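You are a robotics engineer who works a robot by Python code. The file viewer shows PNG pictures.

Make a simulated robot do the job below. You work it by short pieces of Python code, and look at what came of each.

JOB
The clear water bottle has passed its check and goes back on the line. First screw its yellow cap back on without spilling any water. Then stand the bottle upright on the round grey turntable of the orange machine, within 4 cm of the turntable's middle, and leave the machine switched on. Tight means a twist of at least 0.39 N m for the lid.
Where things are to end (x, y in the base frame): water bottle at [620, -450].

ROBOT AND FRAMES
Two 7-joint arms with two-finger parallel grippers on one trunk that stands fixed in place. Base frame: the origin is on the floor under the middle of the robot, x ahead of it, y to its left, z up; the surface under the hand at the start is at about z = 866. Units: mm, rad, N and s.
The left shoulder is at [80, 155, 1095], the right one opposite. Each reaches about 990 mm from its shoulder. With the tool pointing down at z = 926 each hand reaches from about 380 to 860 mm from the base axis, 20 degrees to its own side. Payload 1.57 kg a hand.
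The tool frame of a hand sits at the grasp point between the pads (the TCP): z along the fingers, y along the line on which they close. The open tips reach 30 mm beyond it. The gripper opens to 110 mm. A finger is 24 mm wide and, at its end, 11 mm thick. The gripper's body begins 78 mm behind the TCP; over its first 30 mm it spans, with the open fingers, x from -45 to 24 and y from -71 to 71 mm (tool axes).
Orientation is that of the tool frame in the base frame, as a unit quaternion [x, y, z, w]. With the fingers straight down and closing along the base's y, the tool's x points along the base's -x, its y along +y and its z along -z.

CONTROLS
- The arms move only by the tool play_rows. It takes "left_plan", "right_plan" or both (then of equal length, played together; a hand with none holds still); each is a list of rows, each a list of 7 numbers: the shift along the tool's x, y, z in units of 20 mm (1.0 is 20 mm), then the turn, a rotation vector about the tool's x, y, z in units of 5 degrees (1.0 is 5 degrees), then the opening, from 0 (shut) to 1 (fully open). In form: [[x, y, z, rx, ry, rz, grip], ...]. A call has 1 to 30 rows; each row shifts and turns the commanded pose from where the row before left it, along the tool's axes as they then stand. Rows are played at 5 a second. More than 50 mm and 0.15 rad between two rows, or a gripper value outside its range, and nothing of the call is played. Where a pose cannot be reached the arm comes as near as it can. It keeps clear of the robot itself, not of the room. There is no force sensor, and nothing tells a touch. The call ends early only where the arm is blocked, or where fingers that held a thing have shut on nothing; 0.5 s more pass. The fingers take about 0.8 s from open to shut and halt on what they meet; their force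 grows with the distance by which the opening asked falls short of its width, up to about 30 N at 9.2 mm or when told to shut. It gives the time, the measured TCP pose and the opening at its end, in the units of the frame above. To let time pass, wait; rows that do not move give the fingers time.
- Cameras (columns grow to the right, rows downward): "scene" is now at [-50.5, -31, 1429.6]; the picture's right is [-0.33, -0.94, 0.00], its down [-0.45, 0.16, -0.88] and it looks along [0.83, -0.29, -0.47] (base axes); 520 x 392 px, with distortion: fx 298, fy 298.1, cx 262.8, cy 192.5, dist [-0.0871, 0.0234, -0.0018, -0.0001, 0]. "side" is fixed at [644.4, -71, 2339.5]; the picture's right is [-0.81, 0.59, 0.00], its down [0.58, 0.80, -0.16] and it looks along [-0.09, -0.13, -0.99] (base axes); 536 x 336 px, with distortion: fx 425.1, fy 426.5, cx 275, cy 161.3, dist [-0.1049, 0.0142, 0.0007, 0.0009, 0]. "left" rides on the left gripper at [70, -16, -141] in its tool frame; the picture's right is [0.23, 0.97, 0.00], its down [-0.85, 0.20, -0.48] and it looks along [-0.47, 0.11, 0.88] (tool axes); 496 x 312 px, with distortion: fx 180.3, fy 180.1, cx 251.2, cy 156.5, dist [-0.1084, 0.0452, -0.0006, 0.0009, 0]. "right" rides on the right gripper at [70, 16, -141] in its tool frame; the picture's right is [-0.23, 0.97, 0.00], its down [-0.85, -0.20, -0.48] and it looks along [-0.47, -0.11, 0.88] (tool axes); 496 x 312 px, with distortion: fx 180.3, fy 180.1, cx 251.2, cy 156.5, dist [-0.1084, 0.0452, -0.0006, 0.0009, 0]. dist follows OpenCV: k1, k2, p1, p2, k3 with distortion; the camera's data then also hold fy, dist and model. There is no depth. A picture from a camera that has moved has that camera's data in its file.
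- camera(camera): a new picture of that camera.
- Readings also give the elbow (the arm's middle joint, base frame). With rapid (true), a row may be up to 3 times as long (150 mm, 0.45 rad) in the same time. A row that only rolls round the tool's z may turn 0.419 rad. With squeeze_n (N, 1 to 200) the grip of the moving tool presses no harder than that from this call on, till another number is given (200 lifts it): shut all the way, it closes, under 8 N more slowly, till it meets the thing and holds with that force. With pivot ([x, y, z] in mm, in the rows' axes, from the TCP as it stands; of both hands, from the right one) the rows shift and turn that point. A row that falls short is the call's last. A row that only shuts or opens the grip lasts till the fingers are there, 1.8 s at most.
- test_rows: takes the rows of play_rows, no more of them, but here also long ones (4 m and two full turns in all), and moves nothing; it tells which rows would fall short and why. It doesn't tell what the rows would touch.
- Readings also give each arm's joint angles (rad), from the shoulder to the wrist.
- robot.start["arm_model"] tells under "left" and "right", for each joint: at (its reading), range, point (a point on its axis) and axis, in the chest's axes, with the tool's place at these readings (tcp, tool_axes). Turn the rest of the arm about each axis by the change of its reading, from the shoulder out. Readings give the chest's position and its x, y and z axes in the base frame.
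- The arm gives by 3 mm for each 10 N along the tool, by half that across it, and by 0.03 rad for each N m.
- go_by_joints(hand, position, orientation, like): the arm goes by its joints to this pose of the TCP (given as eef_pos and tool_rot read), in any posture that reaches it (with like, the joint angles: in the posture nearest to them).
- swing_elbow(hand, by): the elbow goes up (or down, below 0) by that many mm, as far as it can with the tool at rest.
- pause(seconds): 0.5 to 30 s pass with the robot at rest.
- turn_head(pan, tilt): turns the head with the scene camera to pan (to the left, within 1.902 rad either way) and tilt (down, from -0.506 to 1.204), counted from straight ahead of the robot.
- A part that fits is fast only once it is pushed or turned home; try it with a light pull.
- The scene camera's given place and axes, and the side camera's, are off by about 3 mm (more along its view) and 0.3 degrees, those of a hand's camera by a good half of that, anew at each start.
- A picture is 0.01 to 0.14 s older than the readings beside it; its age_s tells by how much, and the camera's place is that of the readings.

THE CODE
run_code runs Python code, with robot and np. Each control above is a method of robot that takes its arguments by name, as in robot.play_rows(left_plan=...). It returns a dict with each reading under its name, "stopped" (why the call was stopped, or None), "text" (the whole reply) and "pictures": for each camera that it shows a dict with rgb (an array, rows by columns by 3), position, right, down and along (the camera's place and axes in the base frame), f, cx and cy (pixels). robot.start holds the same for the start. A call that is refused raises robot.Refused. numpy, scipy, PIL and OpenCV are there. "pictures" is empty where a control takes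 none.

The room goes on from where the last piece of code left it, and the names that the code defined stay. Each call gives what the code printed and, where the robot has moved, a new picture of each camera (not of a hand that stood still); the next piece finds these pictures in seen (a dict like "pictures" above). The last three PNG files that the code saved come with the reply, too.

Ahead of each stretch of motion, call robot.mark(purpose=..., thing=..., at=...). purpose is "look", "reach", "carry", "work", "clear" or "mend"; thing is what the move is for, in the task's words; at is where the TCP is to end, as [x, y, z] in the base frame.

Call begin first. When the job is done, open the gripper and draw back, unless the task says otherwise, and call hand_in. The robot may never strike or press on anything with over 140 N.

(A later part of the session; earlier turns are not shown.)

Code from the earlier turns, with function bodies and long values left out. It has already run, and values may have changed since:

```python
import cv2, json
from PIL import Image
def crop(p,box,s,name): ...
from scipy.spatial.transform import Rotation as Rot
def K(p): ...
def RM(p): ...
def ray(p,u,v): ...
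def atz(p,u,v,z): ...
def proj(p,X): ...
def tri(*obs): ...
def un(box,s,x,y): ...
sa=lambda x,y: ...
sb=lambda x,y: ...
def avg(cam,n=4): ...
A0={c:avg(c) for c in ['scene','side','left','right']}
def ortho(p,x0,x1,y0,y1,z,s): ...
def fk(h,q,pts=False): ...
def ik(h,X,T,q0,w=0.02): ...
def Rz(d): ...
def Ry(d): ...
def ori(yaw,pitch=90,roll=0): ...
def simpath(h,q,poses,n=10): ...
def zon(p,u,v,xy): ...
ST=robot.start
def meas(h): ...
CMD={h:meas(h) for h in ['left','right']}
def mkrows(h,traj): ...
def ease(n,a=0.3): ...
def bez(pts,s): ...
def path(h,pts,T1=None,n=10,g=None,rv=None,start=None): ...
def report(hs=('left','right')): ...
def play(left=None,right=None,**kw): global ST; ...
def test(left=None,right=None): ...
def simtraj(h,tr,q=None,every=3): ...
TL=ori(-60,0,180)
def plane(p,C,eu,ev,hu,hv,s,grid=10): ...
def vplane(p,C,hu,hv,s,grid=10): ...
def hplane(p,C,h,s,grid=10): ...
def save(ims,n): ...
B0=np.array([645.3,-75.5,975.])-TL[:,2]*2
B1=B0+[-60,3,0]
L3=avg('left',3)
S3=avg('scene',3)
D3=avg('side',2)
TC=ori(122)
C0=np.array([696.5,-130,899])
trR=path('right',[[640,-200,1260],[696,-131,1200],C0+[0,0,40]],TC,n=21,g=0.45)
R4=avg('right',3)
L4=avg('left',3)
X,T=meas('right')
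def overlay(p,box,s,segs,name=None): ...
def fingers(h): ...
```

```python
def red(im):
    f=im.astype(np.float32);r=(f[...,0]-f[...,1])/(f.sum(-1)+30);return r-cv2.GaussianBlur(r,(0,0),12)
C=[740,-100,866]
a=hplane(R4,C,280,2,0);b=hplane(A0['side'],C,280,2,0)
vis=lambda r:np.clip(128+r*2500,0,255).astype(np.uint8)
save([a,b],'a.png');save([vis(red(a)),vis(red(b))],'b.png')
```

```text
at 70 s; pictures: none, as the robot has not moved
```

View /workdir/runs/start0/a.png

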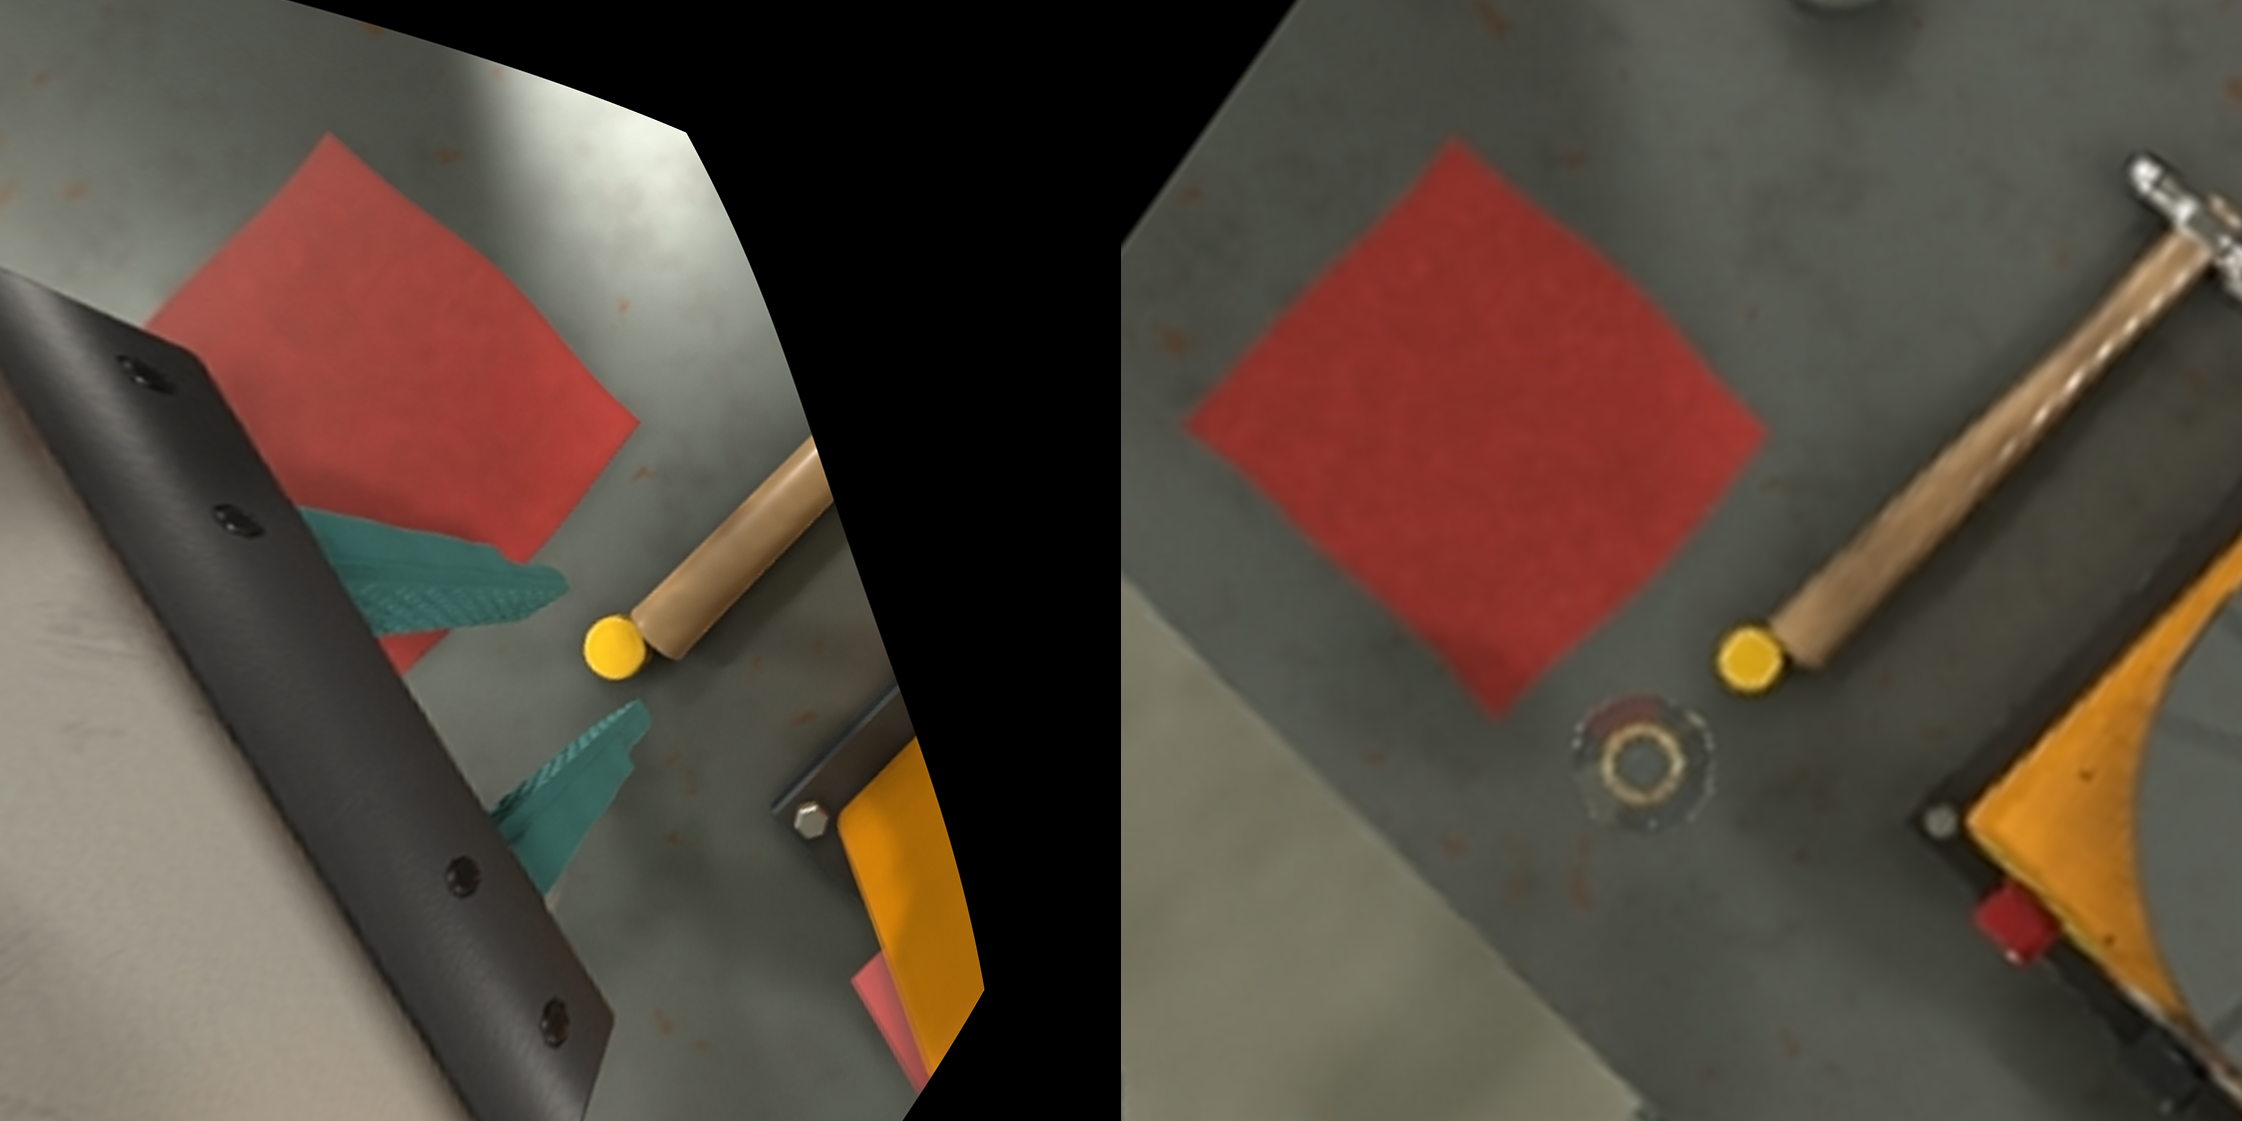

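View /workdir/runs/start0/b.png

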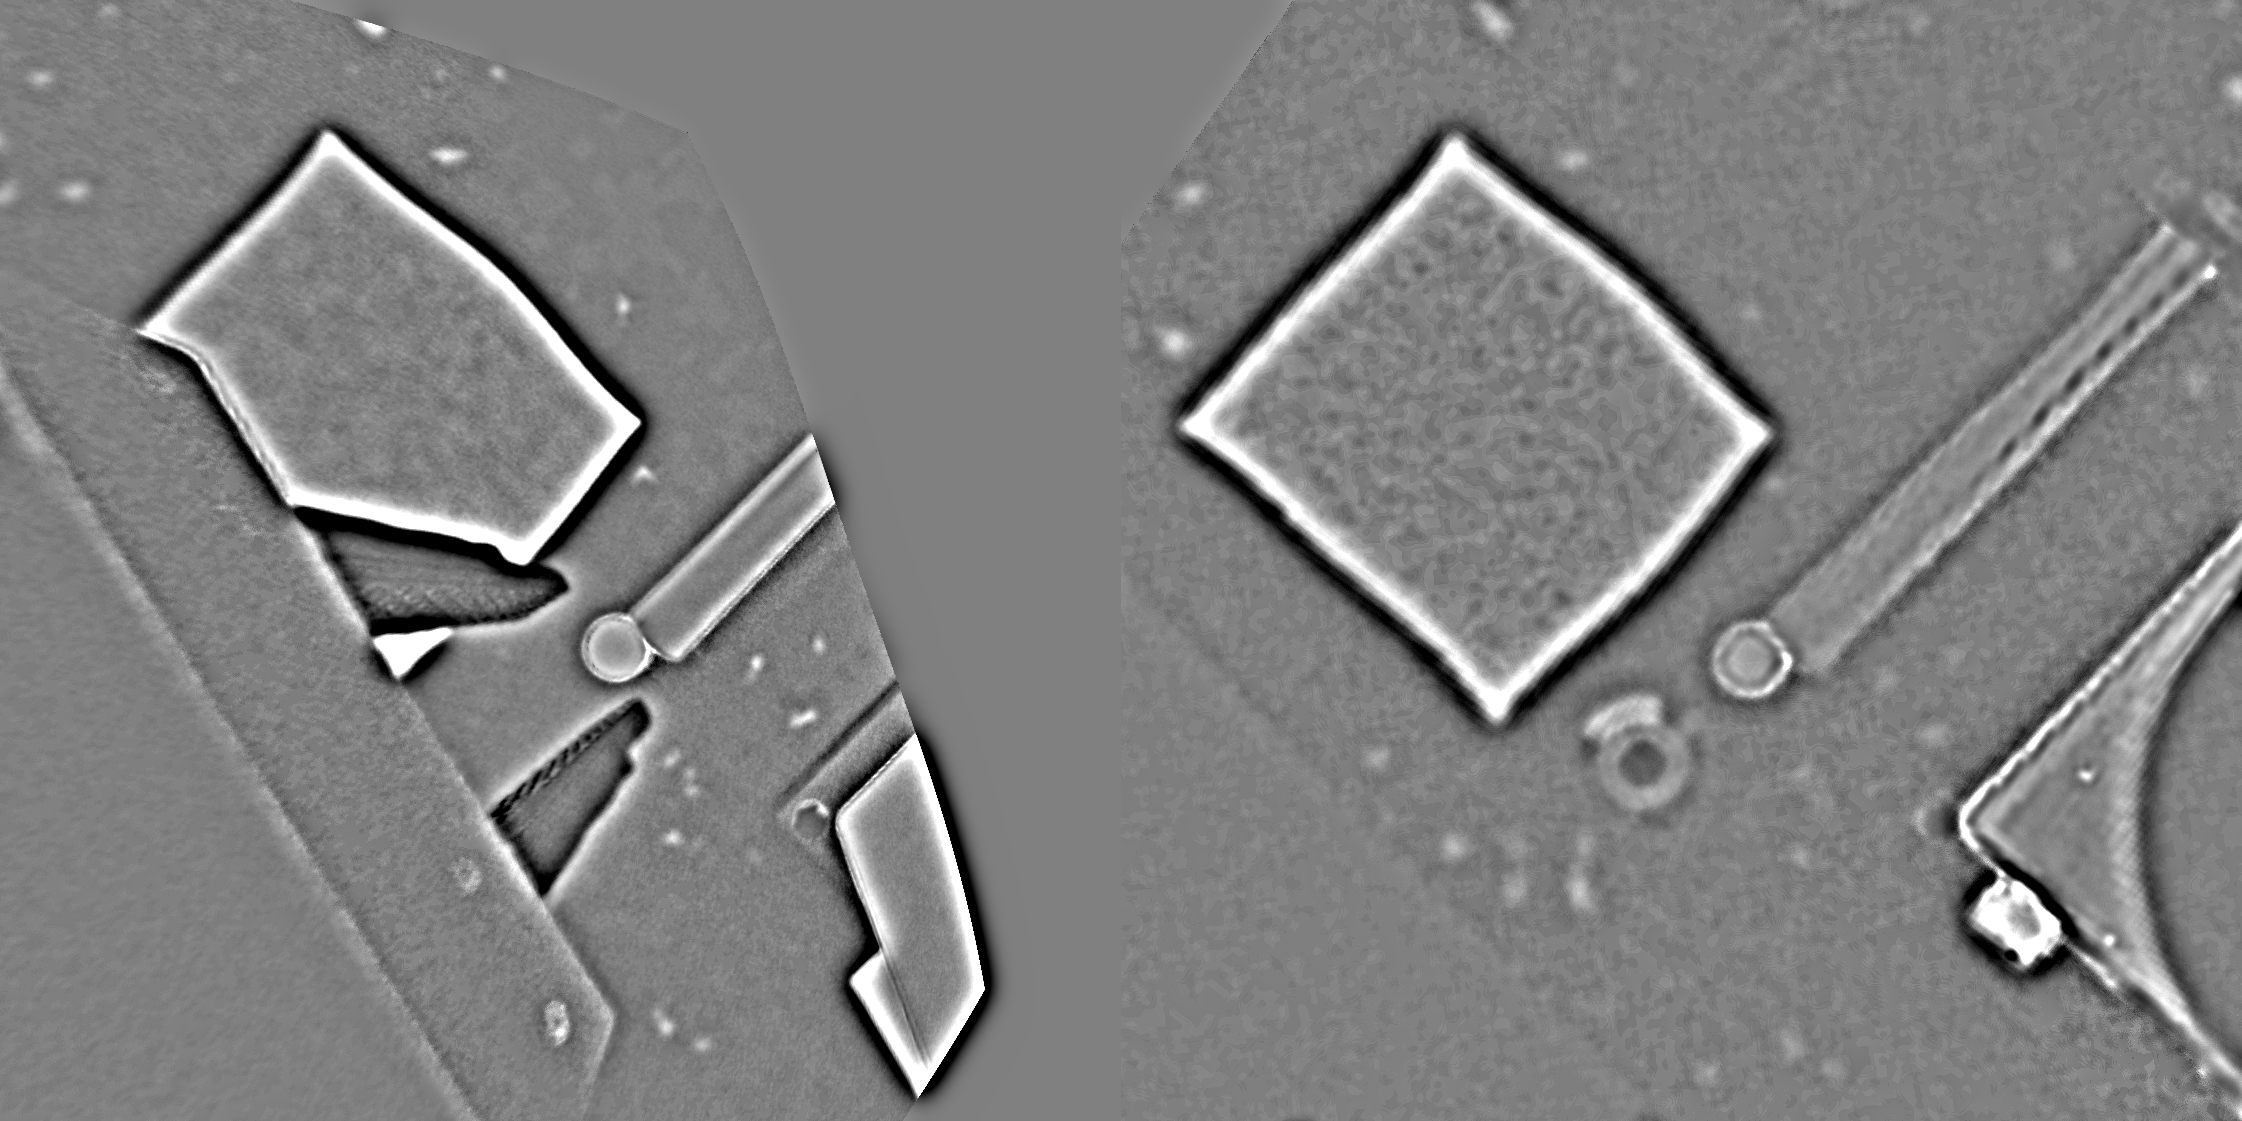

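```python
cor=[((448,155),(452,160)),((74,191),(68,194)),((623,306),(631,313)),((644,474),(654,484)),((803,718),(809,735)),((756,663),(763,679)),((673,838),(680,856)),((665,1023),(671,1046)),((702,1044),(711,1067))]
o2w=lambda c,r:np.array([740+280-r/2,-100+280-c/2,866.])
uv=np.array([proj(R4,o2w(*a))[0] for a,b in cor]);W=np.array([atz(A0['side'],*proj(A0['side'],o2w(*b))[0],861) for a,b in cor])
ok,rv,tv=cv2.solvePnP(W,uv,K(R4),np.array(R4['dist']))
Rm=cv2.Rodrigues(rv)[0];cp=(-Rm.T@tv).ravel();print(cp,R4['position'],'table z',861+R4['position'][2]-cp[2],np.degrees(Rot.from_matrix(Rm.T@RM(R4).T).as_rotvec()))
tz=861+R4['position'][2]-cp[2]
if 858.5<tz<863:
    CMD['right']=meas('right')
    C0=np.array([697.3,-129.6,893.])
    robot.mark(purpose='reach',thing='yellow cap',at=C0.tolist())
    play(right=path('right',[C0+[0,0,25],C0],TC,n=6,g=0.39))
    R5=avg('right',3);L5=avg('left',2)
    X,T=meas('right');print(T.T@(R5['position']-X))
    def circ(C,r,T=np.eye(3)): return [np.array(C)+T@[r*np.cos(a),r*np.sin(a),0] for a in np.linspace(0,2*np.pi,49)]
    overlay(R5,(200,100,320,190),8,fingers('right')+[circ(X+T@[0,0,20],15.6,T)],'c.png')
```

```text
[ 714.367 -201.084 1081.9  ] [ 720.5 -195.5 1082.1] table z 861.2004025943436 [ 0.21   0.137 -0.167]
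t 73.4 stopped None
left [583.7 -72.  975.1] dX [-0.6   -1.232  0.1  ] dR(deg) [ 0.092  0.321 -0.163] gap 60.5 q [ 0.152  0.867  0.159  2.231  2.049  1.3   -0.091] elb [403.3, 231.8, 1310.0]
right [ 696.3 -129.2  894.5] dX [-1.   0.4  1.5] dR(deg) [ 0.045 -0.156  0.203] gap 43.2 q [ 0.164  0.874  0.356  1.415 -0.536  0.962 -1.735] elb [401.1, -231.9, 1311.2]
[  69.016   16.31  -139.291]
at 77 s; pictures: scene, right, side, c.png
```

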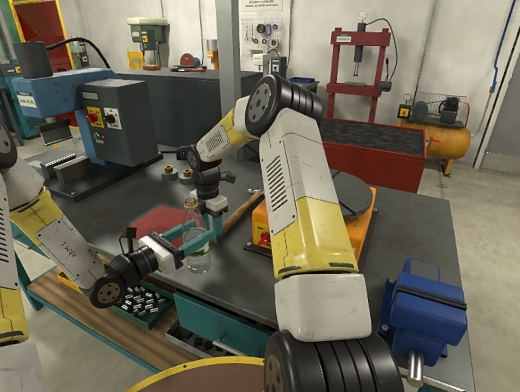

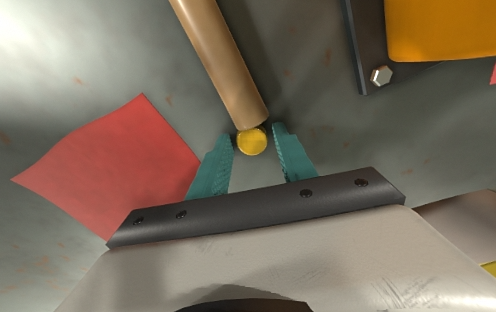

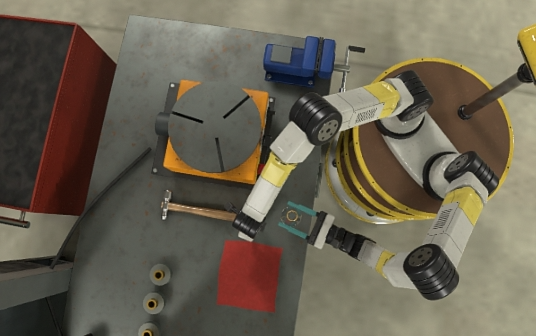

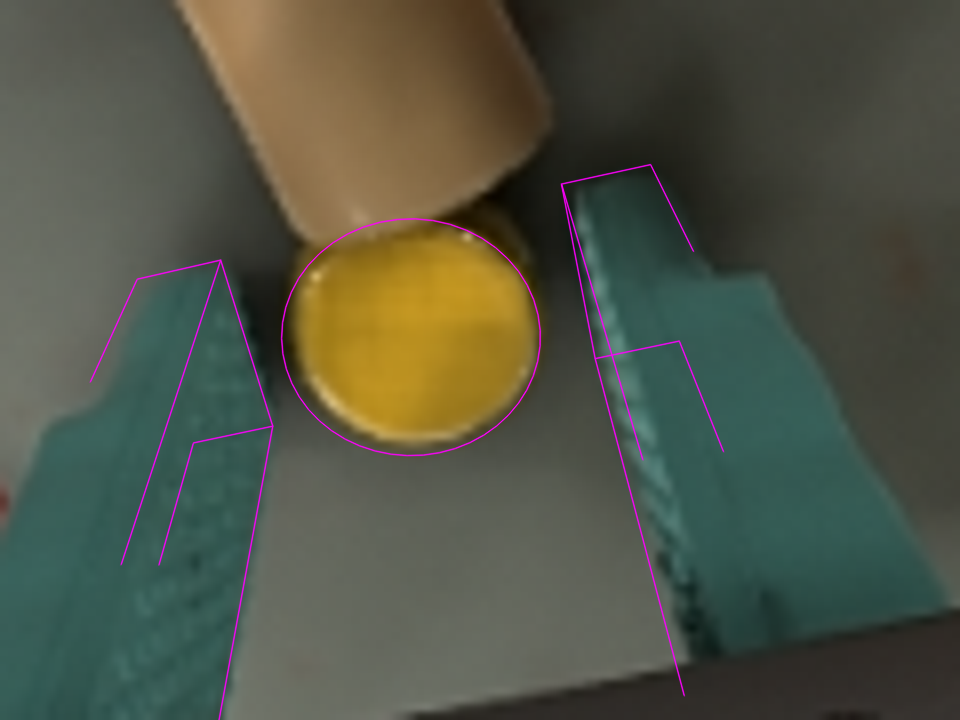

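```python
def camoff(h):
    s=1 if h=='right' else -1;a=np.radians(13.17)*s;t=np.arcsin(0.4778)
    right=np.array([-np.sin(a),np.cos(a),0]);along=np.array([-np.sin(t)*np.cos(a),-np.sin(t)*np.sin(a),np.cos(t)])
    return np.array([69.6,16.3*s,-140.7]),np.array([right,np.cross(along,right),along]).T
def cpose(h,p):
    o,Rc=camoff(h);T=Rot.from_matrix(RM(p)@Rc.T).as_matrix();return p['position']-T@o,T
def crep(h,p):
    X,T=cpose(h,p);print(h,'by cam',X,'dX',X-CMD[h][0],'dR',np.degrees(Rot.from_matrix(T@CMD[h][1].T).as_rotvec()));return X,T
def fingers(h,p):
    X,T=cpose(h,p);g=ST[h+'_finger_gap']/2;o=[]
    for s in (-1,1):
        o.append([X+T@v for v in ([12,s*g,-40],[12,s*g,30],[-12,s*g,30],[-12,s*g,-40])])
        o.append([X+T@v for v in ([12,s*g,30],[12,s*(g+11),30],[12,s*(g+11),0])])
    return o
crep('right',R5);crep('left',L5)
robot.mark(purpose='reach',thing='yellow cap',at=C0.tolist())
play(right=[(C0,TC,0.)],squeeze_n=200)
R6=avg('right',3);X,T=crep('right',R6)
overlay(R6,(200,100,320,190),8,fingers('right',R6)+[circ(X+T@[0,0,20],15.,T)],'c.png');
L6=avg('left',3);crep('left',L6);D6=avg('side',3)
save([hplane(D6,[580,-77,1060],50,6),vplane(L6,[585,-73,1040],50,50,6)],'a.png')
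```

```text
right by cam [ 695.853 -128.808  893.064] dX [-1.447  0.792  0.064] dR [ 0.011 -0.12   0.24 ]
left by cam [582.616 -71.584 973.617] dX [-1.684 -0.816 -1.383] dR [ 0.148  0.356 -0.169]
t 79.7 stopped None
left [583.8 -72.  975.1] dX [-0.5   -1.232  0.1  ] dR(deg) [ 0.092  0.321 -0.023] gap 60.5 q [ 0.152  0.867  0.161  2.231  2.049  1.299 -0.091] elb [403.3, 231.8, 1310.0]
right [ 696.5 -129.5  895. ] dX [-0.8  0.1  2. ] dR(deg) [0.111 0.201 0.203] gap 30.2 q [ 0.166  0.878  0.358  1.408 -0.531  0.97  -1.74 ] elb [401.3, -230.3, 1309.8]
right by cam [ 696.365 -128.492  892.752] dX [-0.935  1.108 -0.248] dR [0.058 0.202 0.237]
left by cam [582.698 -71.499 973.631] dX [-1.602 -0.731 -1.369] dR [ 0.139  0.363 -0.173]
eu [-0.916 -0.402  0.   ]
at 87 s; pictures: scene, right, side, c.png, a.png
```

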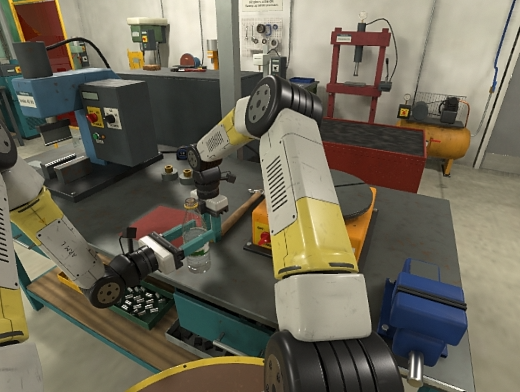

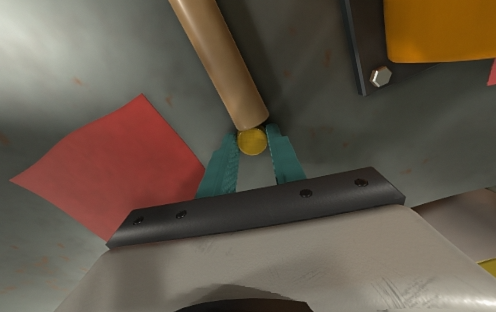

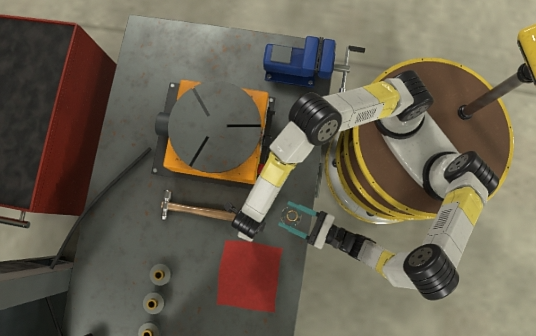

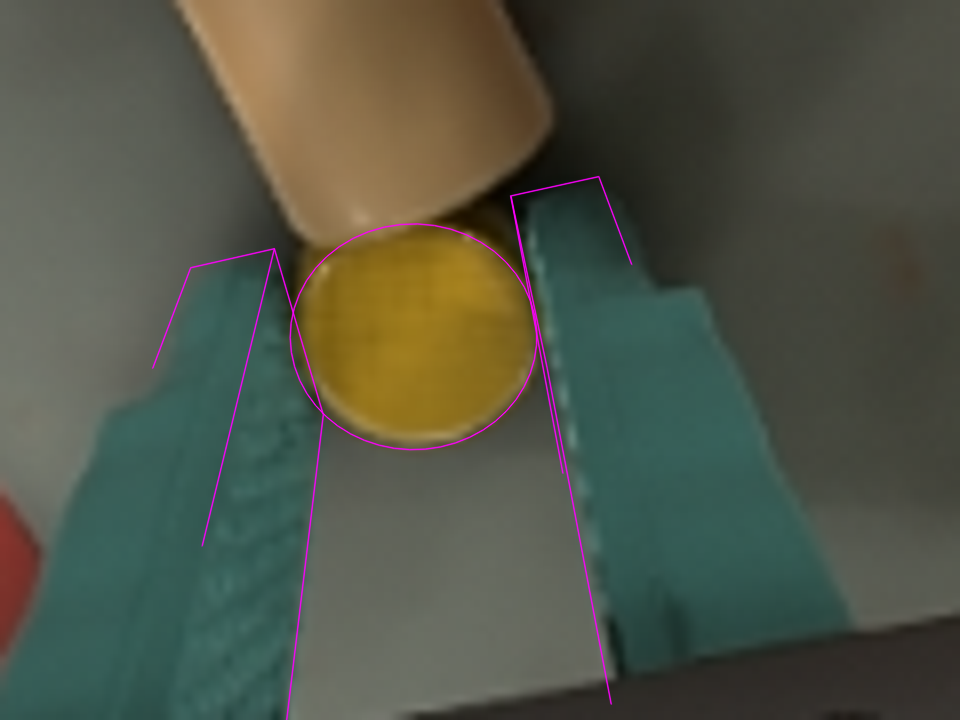

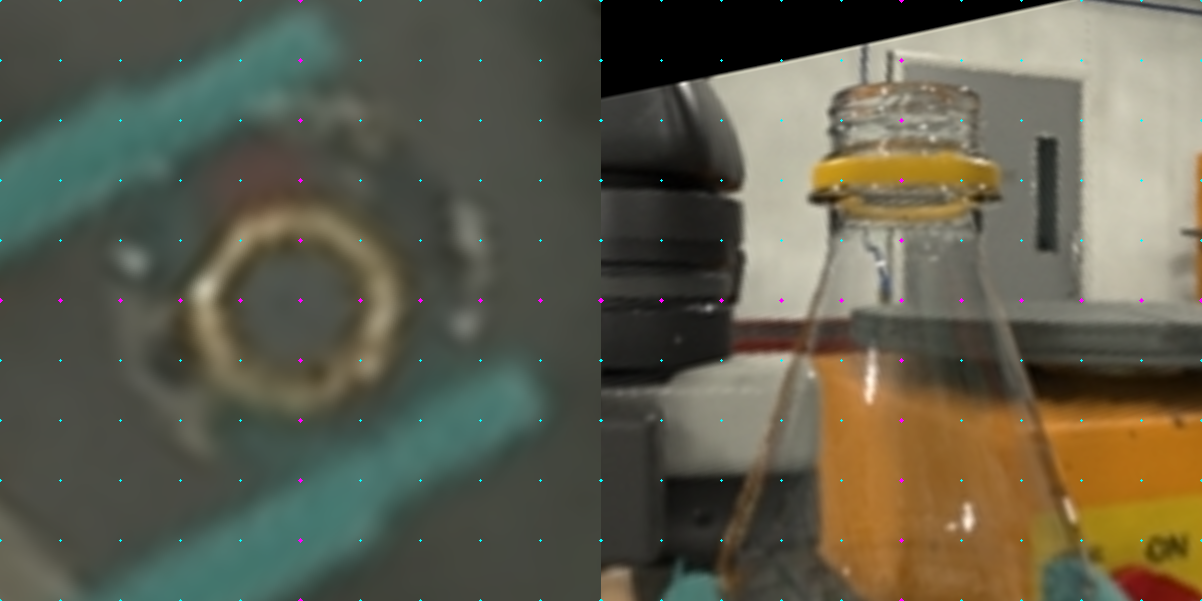

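```python
N0=np.array([585.3,-73.3,1134.]);YAW=176
tr=path('right',[C0+[-4,5,170],[700,-130,1215],[590,-75,1185],N0],ori(YAW),n=17)
q=simtraj('right',tr,every=1);test(right=tr)
cl=[(round(float(np.linalg.norm(X[:2]-N0[:2]))),round(X[2]-32-1074)) for X,T,g in tr];print(cl)
if q[6]>-2.93 and all(d>70 or z>20 for d,z in cl):
    robot.mark(purpose='carry',thing='yellow cap',at=[585.3,-73.3,1099])
    play(right=tr)
    R7=avg('right',3);X,T=crep('right',R7);L7=avg('left',3);crep('left',L7);S7=avg('scene',3)
    save([hplane(R7,[585,-73,1062],40,8),hplane(R7,[585,-73,1073.5],40,8)],'a.png')
    overlay(R7,(200,80,320,190),8,fingers('right',R7)+[circ(X+T@[0,0,20],15.,T),circ(X+T@[0,0,32],15.3,T)],'c.png')
    save([vplane(S7,[580,-73,1090],50,50,6),vplane(L7,[585,-73,1060],50,50,6)],'b.png')
```

```text
0 [ 697. -129.  897.] [ 0.163  0.89   0.359  1.385 -0.533  0.982 -1.751] 0.000 [ 405. -228. 1306.] [ 697. -129. 1140.]
1 [ 697. -129.  910.] [ 0.167  0.873  0.372  1.381 -0.531  1.005 -1.783] 0.000 [ 401. -229. 1311.] [ 697. -129. 1153.]
2 [ 697. -129.  929.] [ 0.172  0.849  0.392  1.373 -0.529  1.041 -1.833] 0.000 [ 396. -230. 1319.] [ 697. -129. 1172.]
3 [ 696. -128.  953.] [ 0.178  0.821  0.417  1.358 -0.525  1.089 -1.898] 0.000 [ 389. -232. 1328.] [ 696. -128. 1196.]
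4 [ 695. -127.  981.] [ 0.183  0.792  0.444  1.337 -0.52   1.144 -1.972] 0.000 [ 381. -232. 1337.] [ 695. -127. 1224.]
5 [ 694. -127. 1008.] [ 0.187  0.764  0.471  1.312 -0.515  1.201 -2.046] 0.000 [ 374. -233. 1346.] [ 694. -126. 1251.]
6 [ 692. -125. 1036.] [ 0.19   0.738  0.496  1.284 -0.51   1.259 -2.12 ] 0.000 [ 367. -233. 1354.] [ 692. -125. 1279.]
7 [ 689. -124. 1064.] [ 0.19   0.714  0.521  1.254 -0.505  1.317 -2.193] 0.000 [ 360. -232. 1362.] [ 689. -124. 1307.]
8 [ 684. -121. 1091.] [ 0.19   0.688  0.545  1.227 -0.501  1.373 -2.263] 0.000 [ 353. -231. 1369.] [ 684. -121. 1334.]
9 [ 676. -118. 1117.] [ 0.188  0.66   0.569  1.207 -0.496  1.425 -2.329] 0.000 [ 345. -229. 1378.] [ 676. -118. 1360.]
10 [ 665. -112. 1142.] [ 0.188  0.625  0.594  1.205 -0.488  1.467 -2.388] 0.000 [ 335. -228. 1387.] [ 665. -112. 1385.]
11 [ 647. -103. 1162.] [ 0.193  0.578  0.621  1.238 -0.475  1.487 -2.435] 0.000 [ 320. -227. 1400.] [ 647. -103. 1405.]
12 [ 624.  -92. 1169.] [ 0.208  0.521  0.65   1.32  -0.457  1.469 -2.469] 0.000 [ 302. -228. 1413.] [ 624.  -92. 1412.]
13 [ 603.  -82. 1162.] [ 0.226  0.476  0.673  1.419 -0.442  1.421 -2.496] 0.000 [ 287. -230. 1423.] [ 603.  -82. 1405.]
14 [ 591.  -76. 1149.] [ 0.241  0.455  0.688  1.496 -0.439  1.372 -2.519] 0.000 [ 279. -231. 1427.] [ 590.  -76. 1392.]
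15 [ 586.  -74. 1138.] [ 0.249  0.452  0.693  1.537 -0.443  1.338 -2.536] 0.000 [ 278. -233. 1428.] [ 586.  -74. 1381.]
16 [ 585.  -73. 1134.] [ 0.252  0.453  0.695  1.548 -0.445  1.327 -2.543] 0.000 [ 278. -233. 1427.] [ 585.  -73. 1377.]
right_plan 17 max step 27.791425558991257 0.07076456824271474
every row is in reach
[(125, -209), (125, -196), (124, -177), (124, -153), (122, -125), (121, -98), (119, -70), (115, -42), (110, -15), (101, 11), (88, 36), (69, 56), (43, 63), (20, 56), (6, 43), (1, 32), (0, 28)]
t 93.0 stopped None
left [583.7 -72.  975. ] dX [-0.6   -1.232  0.   ] dR(deg) [-0.048  0.402 -0.163] gap 60.5 q [ 0.152  0.869  0.161  2.229  2.047  1.3   -0.089] elb [402.4, 231.2, 1309.3]
right [ 585.4  -75.5 1135.6] dX [ 0.1 -2.2  1.6] dR(deg) [-0.107  0.233 -0.013] gap 30.2 q [ 0.251  0.438  0.689  1.553 -0.436  1.332 -2.552] elb [274.5, -233.5, 1426.7]
right by cam [ 585.774  -74.186 1135.813] dX [ 0.474 -0.886  1.813] dR [-0.035  0.272  0.179]
left by cam [582.612 -71.562 973.559] dX [-1.688 -0.794 -1.441] dR [ 0.091  0.344 -0.178]
eu [-0.068 -0.998  0.   ]
eu [-0.915 -0.402  0.   ]
at 100 s; pictures: scene, right, left, side, a.png, c.png, b.png
```

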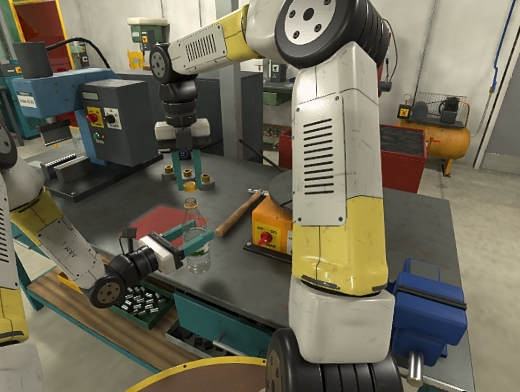

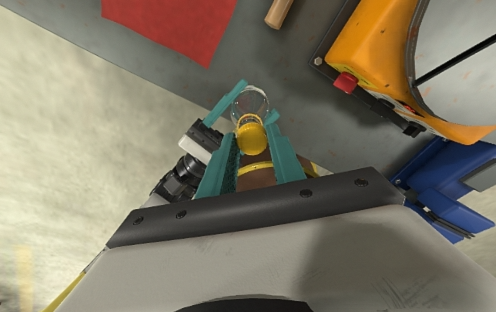

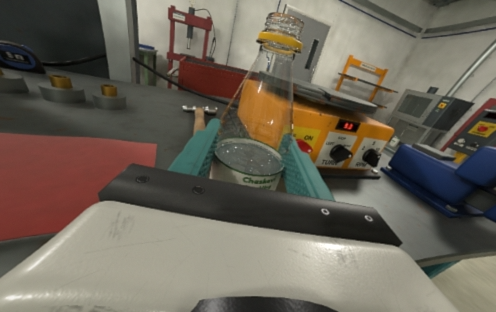

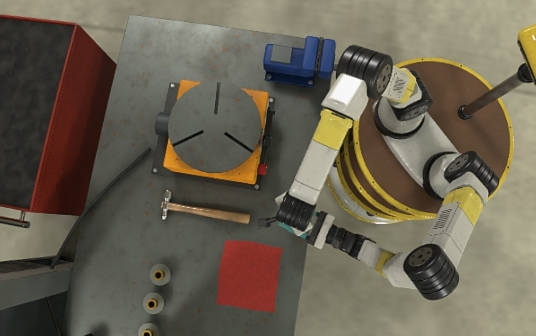

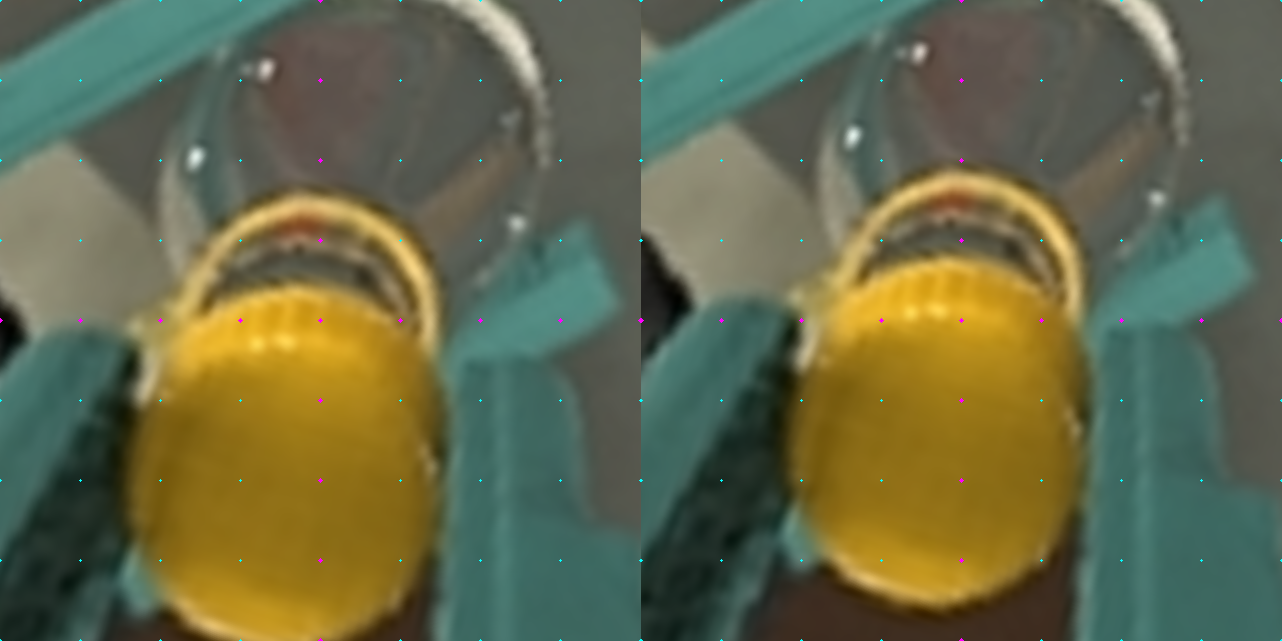

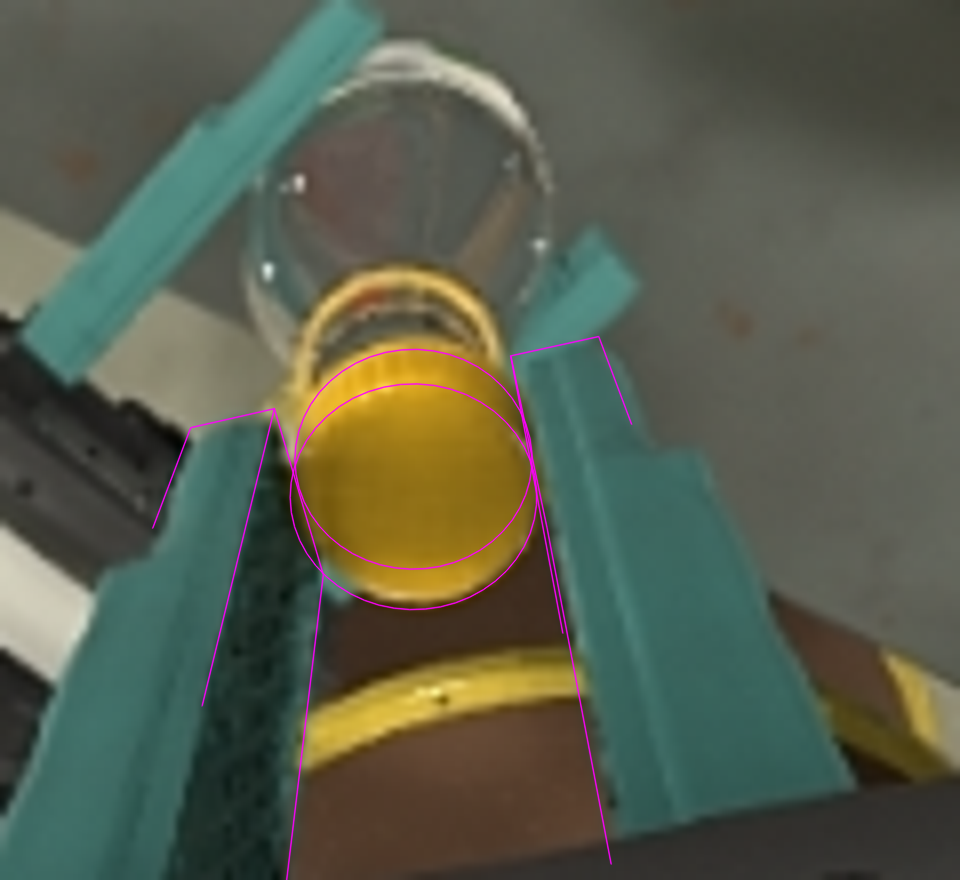

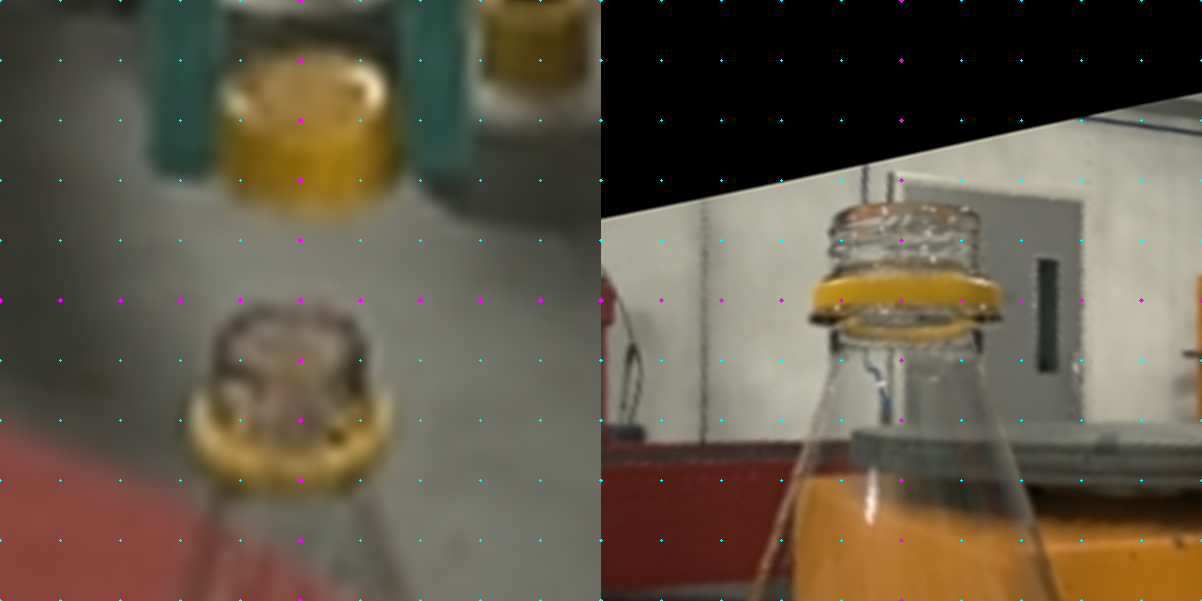

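```python
N1=N0+[-2.2,2.6,-25.5];YAW=192
robot.mark(purpose='carry',thing='yellow cap',at=[584,-71.5,1099])
play(right=path('right',[N1+[0,0,10],N1],ori(YAW),n=5))
def look(n=2):
    global Rr,Ll,Ss
    Rr=avg('right',n);X,T=crep('right',Rr);Ll=avg('left',n);crep('left',Ll);Ss=avg('scene',n)
    a=np.hstack([vplane(Ss,[580,-73,1080],35,35,8),vplane(Ll,[585,-73,1060],35,35,8)])
    b=np.hstack([hplane(Rr,[585,-73,1062],35,8),plane(Rr,X+T@[0,0,20],T[:,1],T[:,0],35,35,8)])
    Image.fromarray(np.vstack([a,b])).save('a.png')
look(3)
```

```text
t 102.8 stopped None
left [583.7 -71.9 975. ] dX [-0.6   -1.132  0.   ] dR(deg) [ 0.051  0.251 -0.204] gap 60.5 q [ 0.152  0.869  0.161  2.229  2.047  1.299 -0.091] elb [402.5, 232.4, 1308.7]
right [ 582.1  -71.8 1109.5] dX [-1.  -1.1  1. ] dR(deg) [ 0.18   0.48  -0.066] gap 30.2 q [ 0.309  0.475  0.768  1.611 -0.487  1.285 -2.773] elb [282.4, -243.5, 1422.8]
right by cam [ 584.125  -70.154 1110.72 ] dX [1.025 0.546 2.22 ] dR [ 0.148  0.411 -0.009]
left by cam [582.714 -71.535 973.512] dX [-1.586 -0.767 -1.488] dR [ 0.112  0.343 -0.177]
eu [-0.068 -0.998  0.   ]
eu [-0.916 -0.402  0.   ]
at 110 s; pictures: scene, right, side, a.png
```

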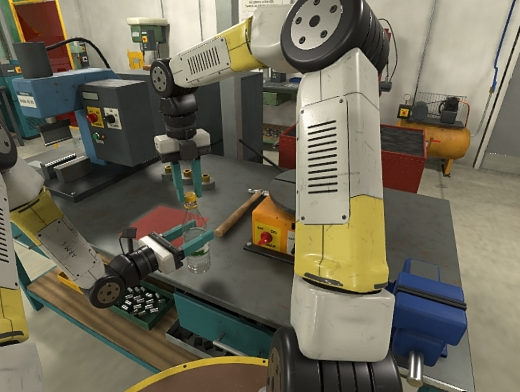

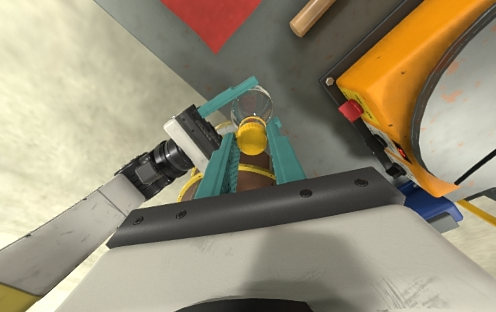

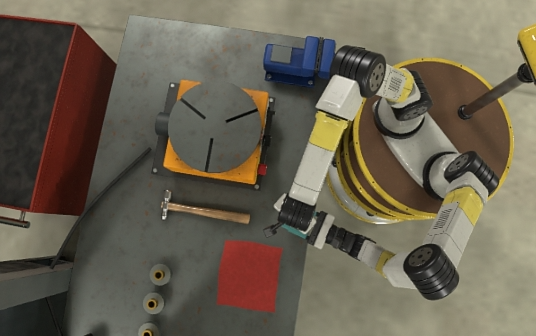

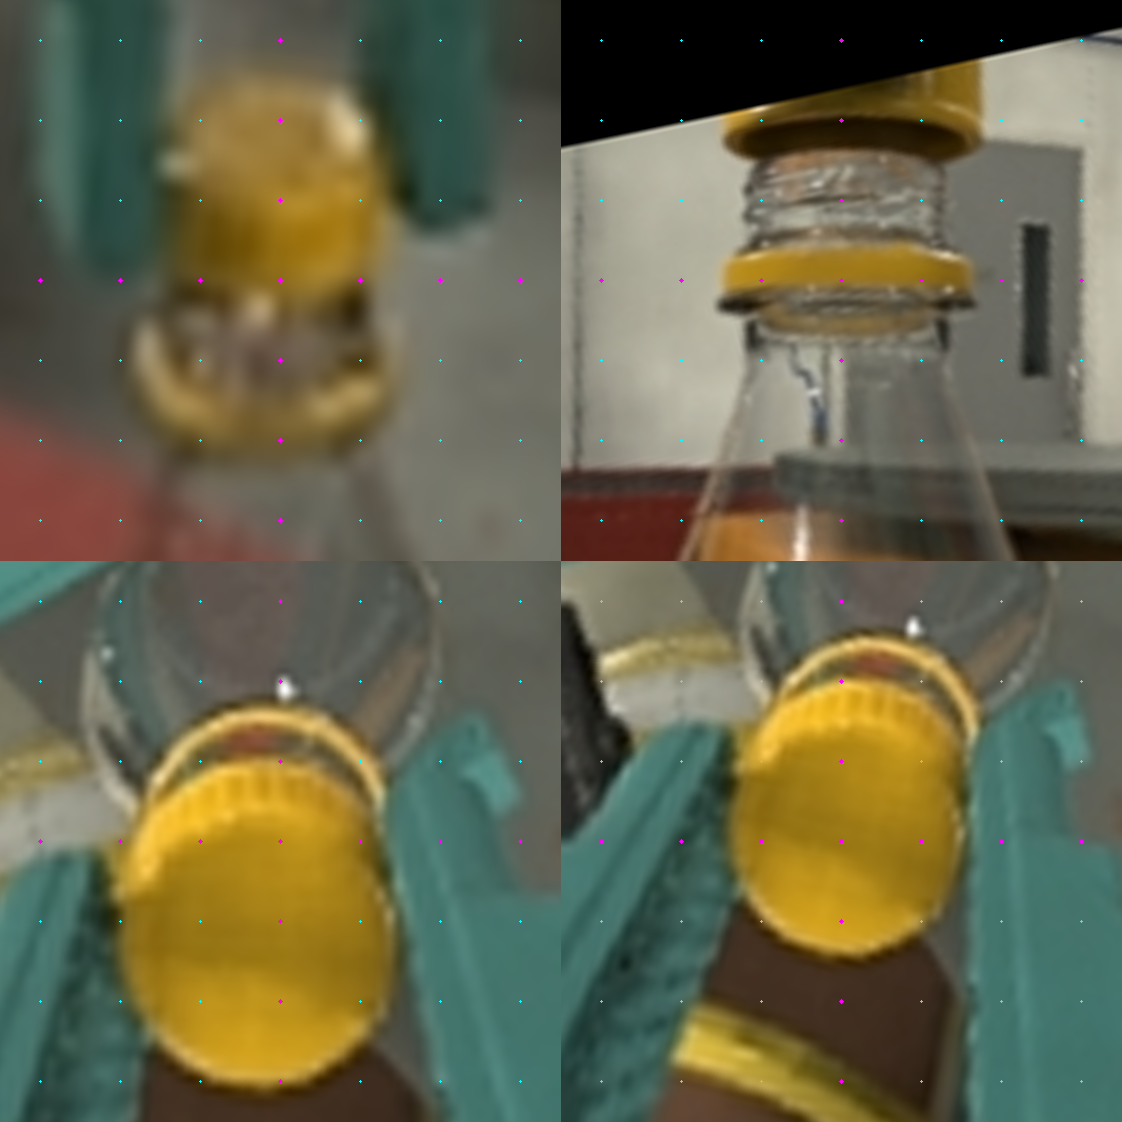

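```python
FIX=Rot.from_rotvec(np.radians([-0.08,-0.25,0])).as_matrix()
N2=N1+[0.5,0.5,-13.5]
robot.mark(purpose='work',thing='yellow cap',at=N2.tolist())
play(right=path('right',[N2+[0,0,11],N2],FIX@ori(YAW),n=5))
look(2)
```

```text
t 112.6 stopped None
left [583.8 -71.7 975. ] dX [-0.5   -0.932  0.   ] dR(deg) [-0.059  0.221 -0.093] gap 60.3 q [ 0.154  0.871  0.161  2.229  2.049  1.302 -0.091] elb [402.3, 237.1, 1307.8]
right [ 584.2  -71.9 1101.7] dX [ 0.6 -1.7  6.7] dR(deg) [-0.262  0.214 -0.067] gap 30.2 q [ 0.304  0.482  0.759  1.628 -0.504  1.26  -2.759] elb [283.0, -243.2, 1419.1]
right by cam [ 584.298  -70.373 1101.461] dX [ 0.698 -0.173  6.461] dR [-0.292  0.304  0.026]
left by cam [583.382 -72.007 973.892] dX [-0.918 -1.239 -1.108] dR [-0.056  0.243 -0.245]
eu [-0.067 -0.998  0.   ]
eu [-0.917 -0.398  0.   ]
at 117 s; pictures: scene, right, left, side, a.png
```

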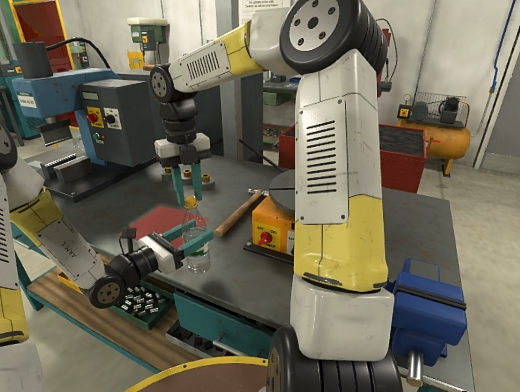

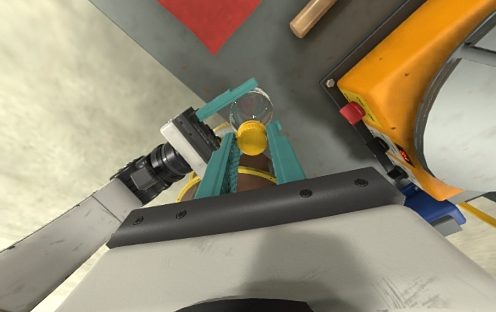

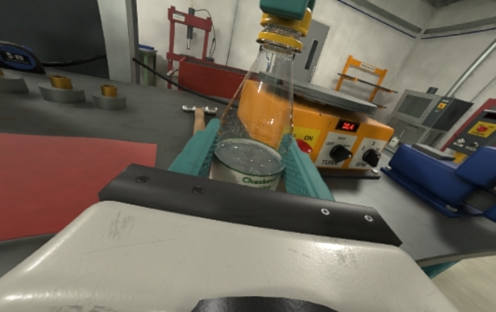

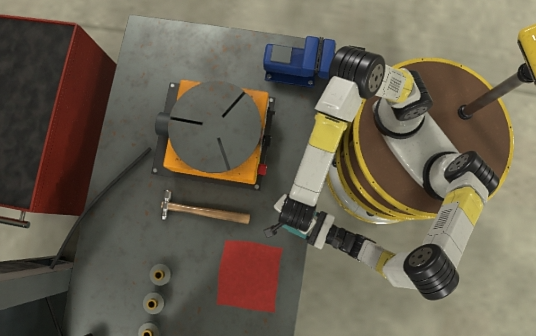

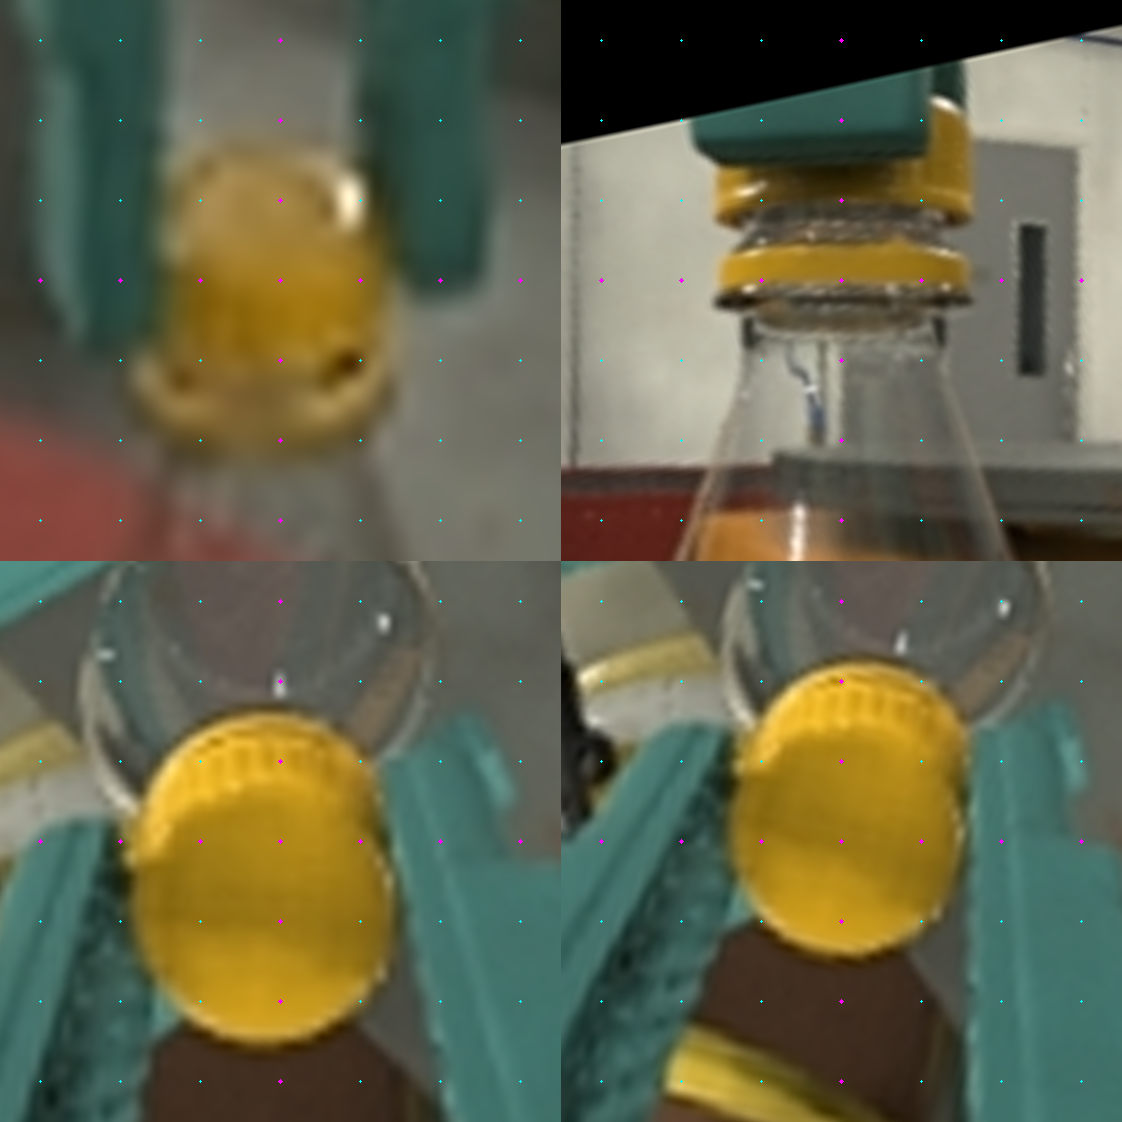

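```python
def turn(deg,n,g=0.,a=0.2):
    X,T=CMD['right'];return [(X,T@Rz(deg*s),g) for s in ease(n,a)]
Lprev=Ll
robot.mark(purpose='work',thing='yellow cap',at=N2.tolist())
play(right=turn(250,14));TURN=250
look(2)
save([np.array(Image.fromarray(p['rgb']).crop((200,100,300,200)).resize((500,500),Image.BICUBIC)) for p in (Lprev,Ll)],'b.png')
```

```text
t 121.7 stopped None
left [583.5 -70.8 973.7] dX [-0.8   -0.032 -1.3  ] dR(deg) [-0.129  0.262 -0.525] gap 60.3 q [ 0.154  0.871  0.159  2.224  2.037  1.299 -0.084] elb [399.3, 235.4, 1306.6]
right [ 583.8  -71.1 1097.7] dX [ 0.2 -0.9  2.7] dR(deg) [-0.278  0.317  0.924] gap 30.2 q [-0.325  0.391 -0.112  1.634 -0.129  1.154  1.272] elb [257.5, -156.4, 1447.4]
right by cam [ 585.642  -71.697 1097.978] dX [ 2.042 -1.497  2.978] dR [-0.205  0.146  0.866]
left by cam [582.591 -71.    975.43 ] dX [-1.709 -0.232  0.43 ] dR [ 0.043  0.282 -0.572]
eu [-0.068 -0.998  0.   ]
eu [-0.919 -0.395  0.   ]
at 126 s; pictures: scene, right, left, side, a.png, b.png
```

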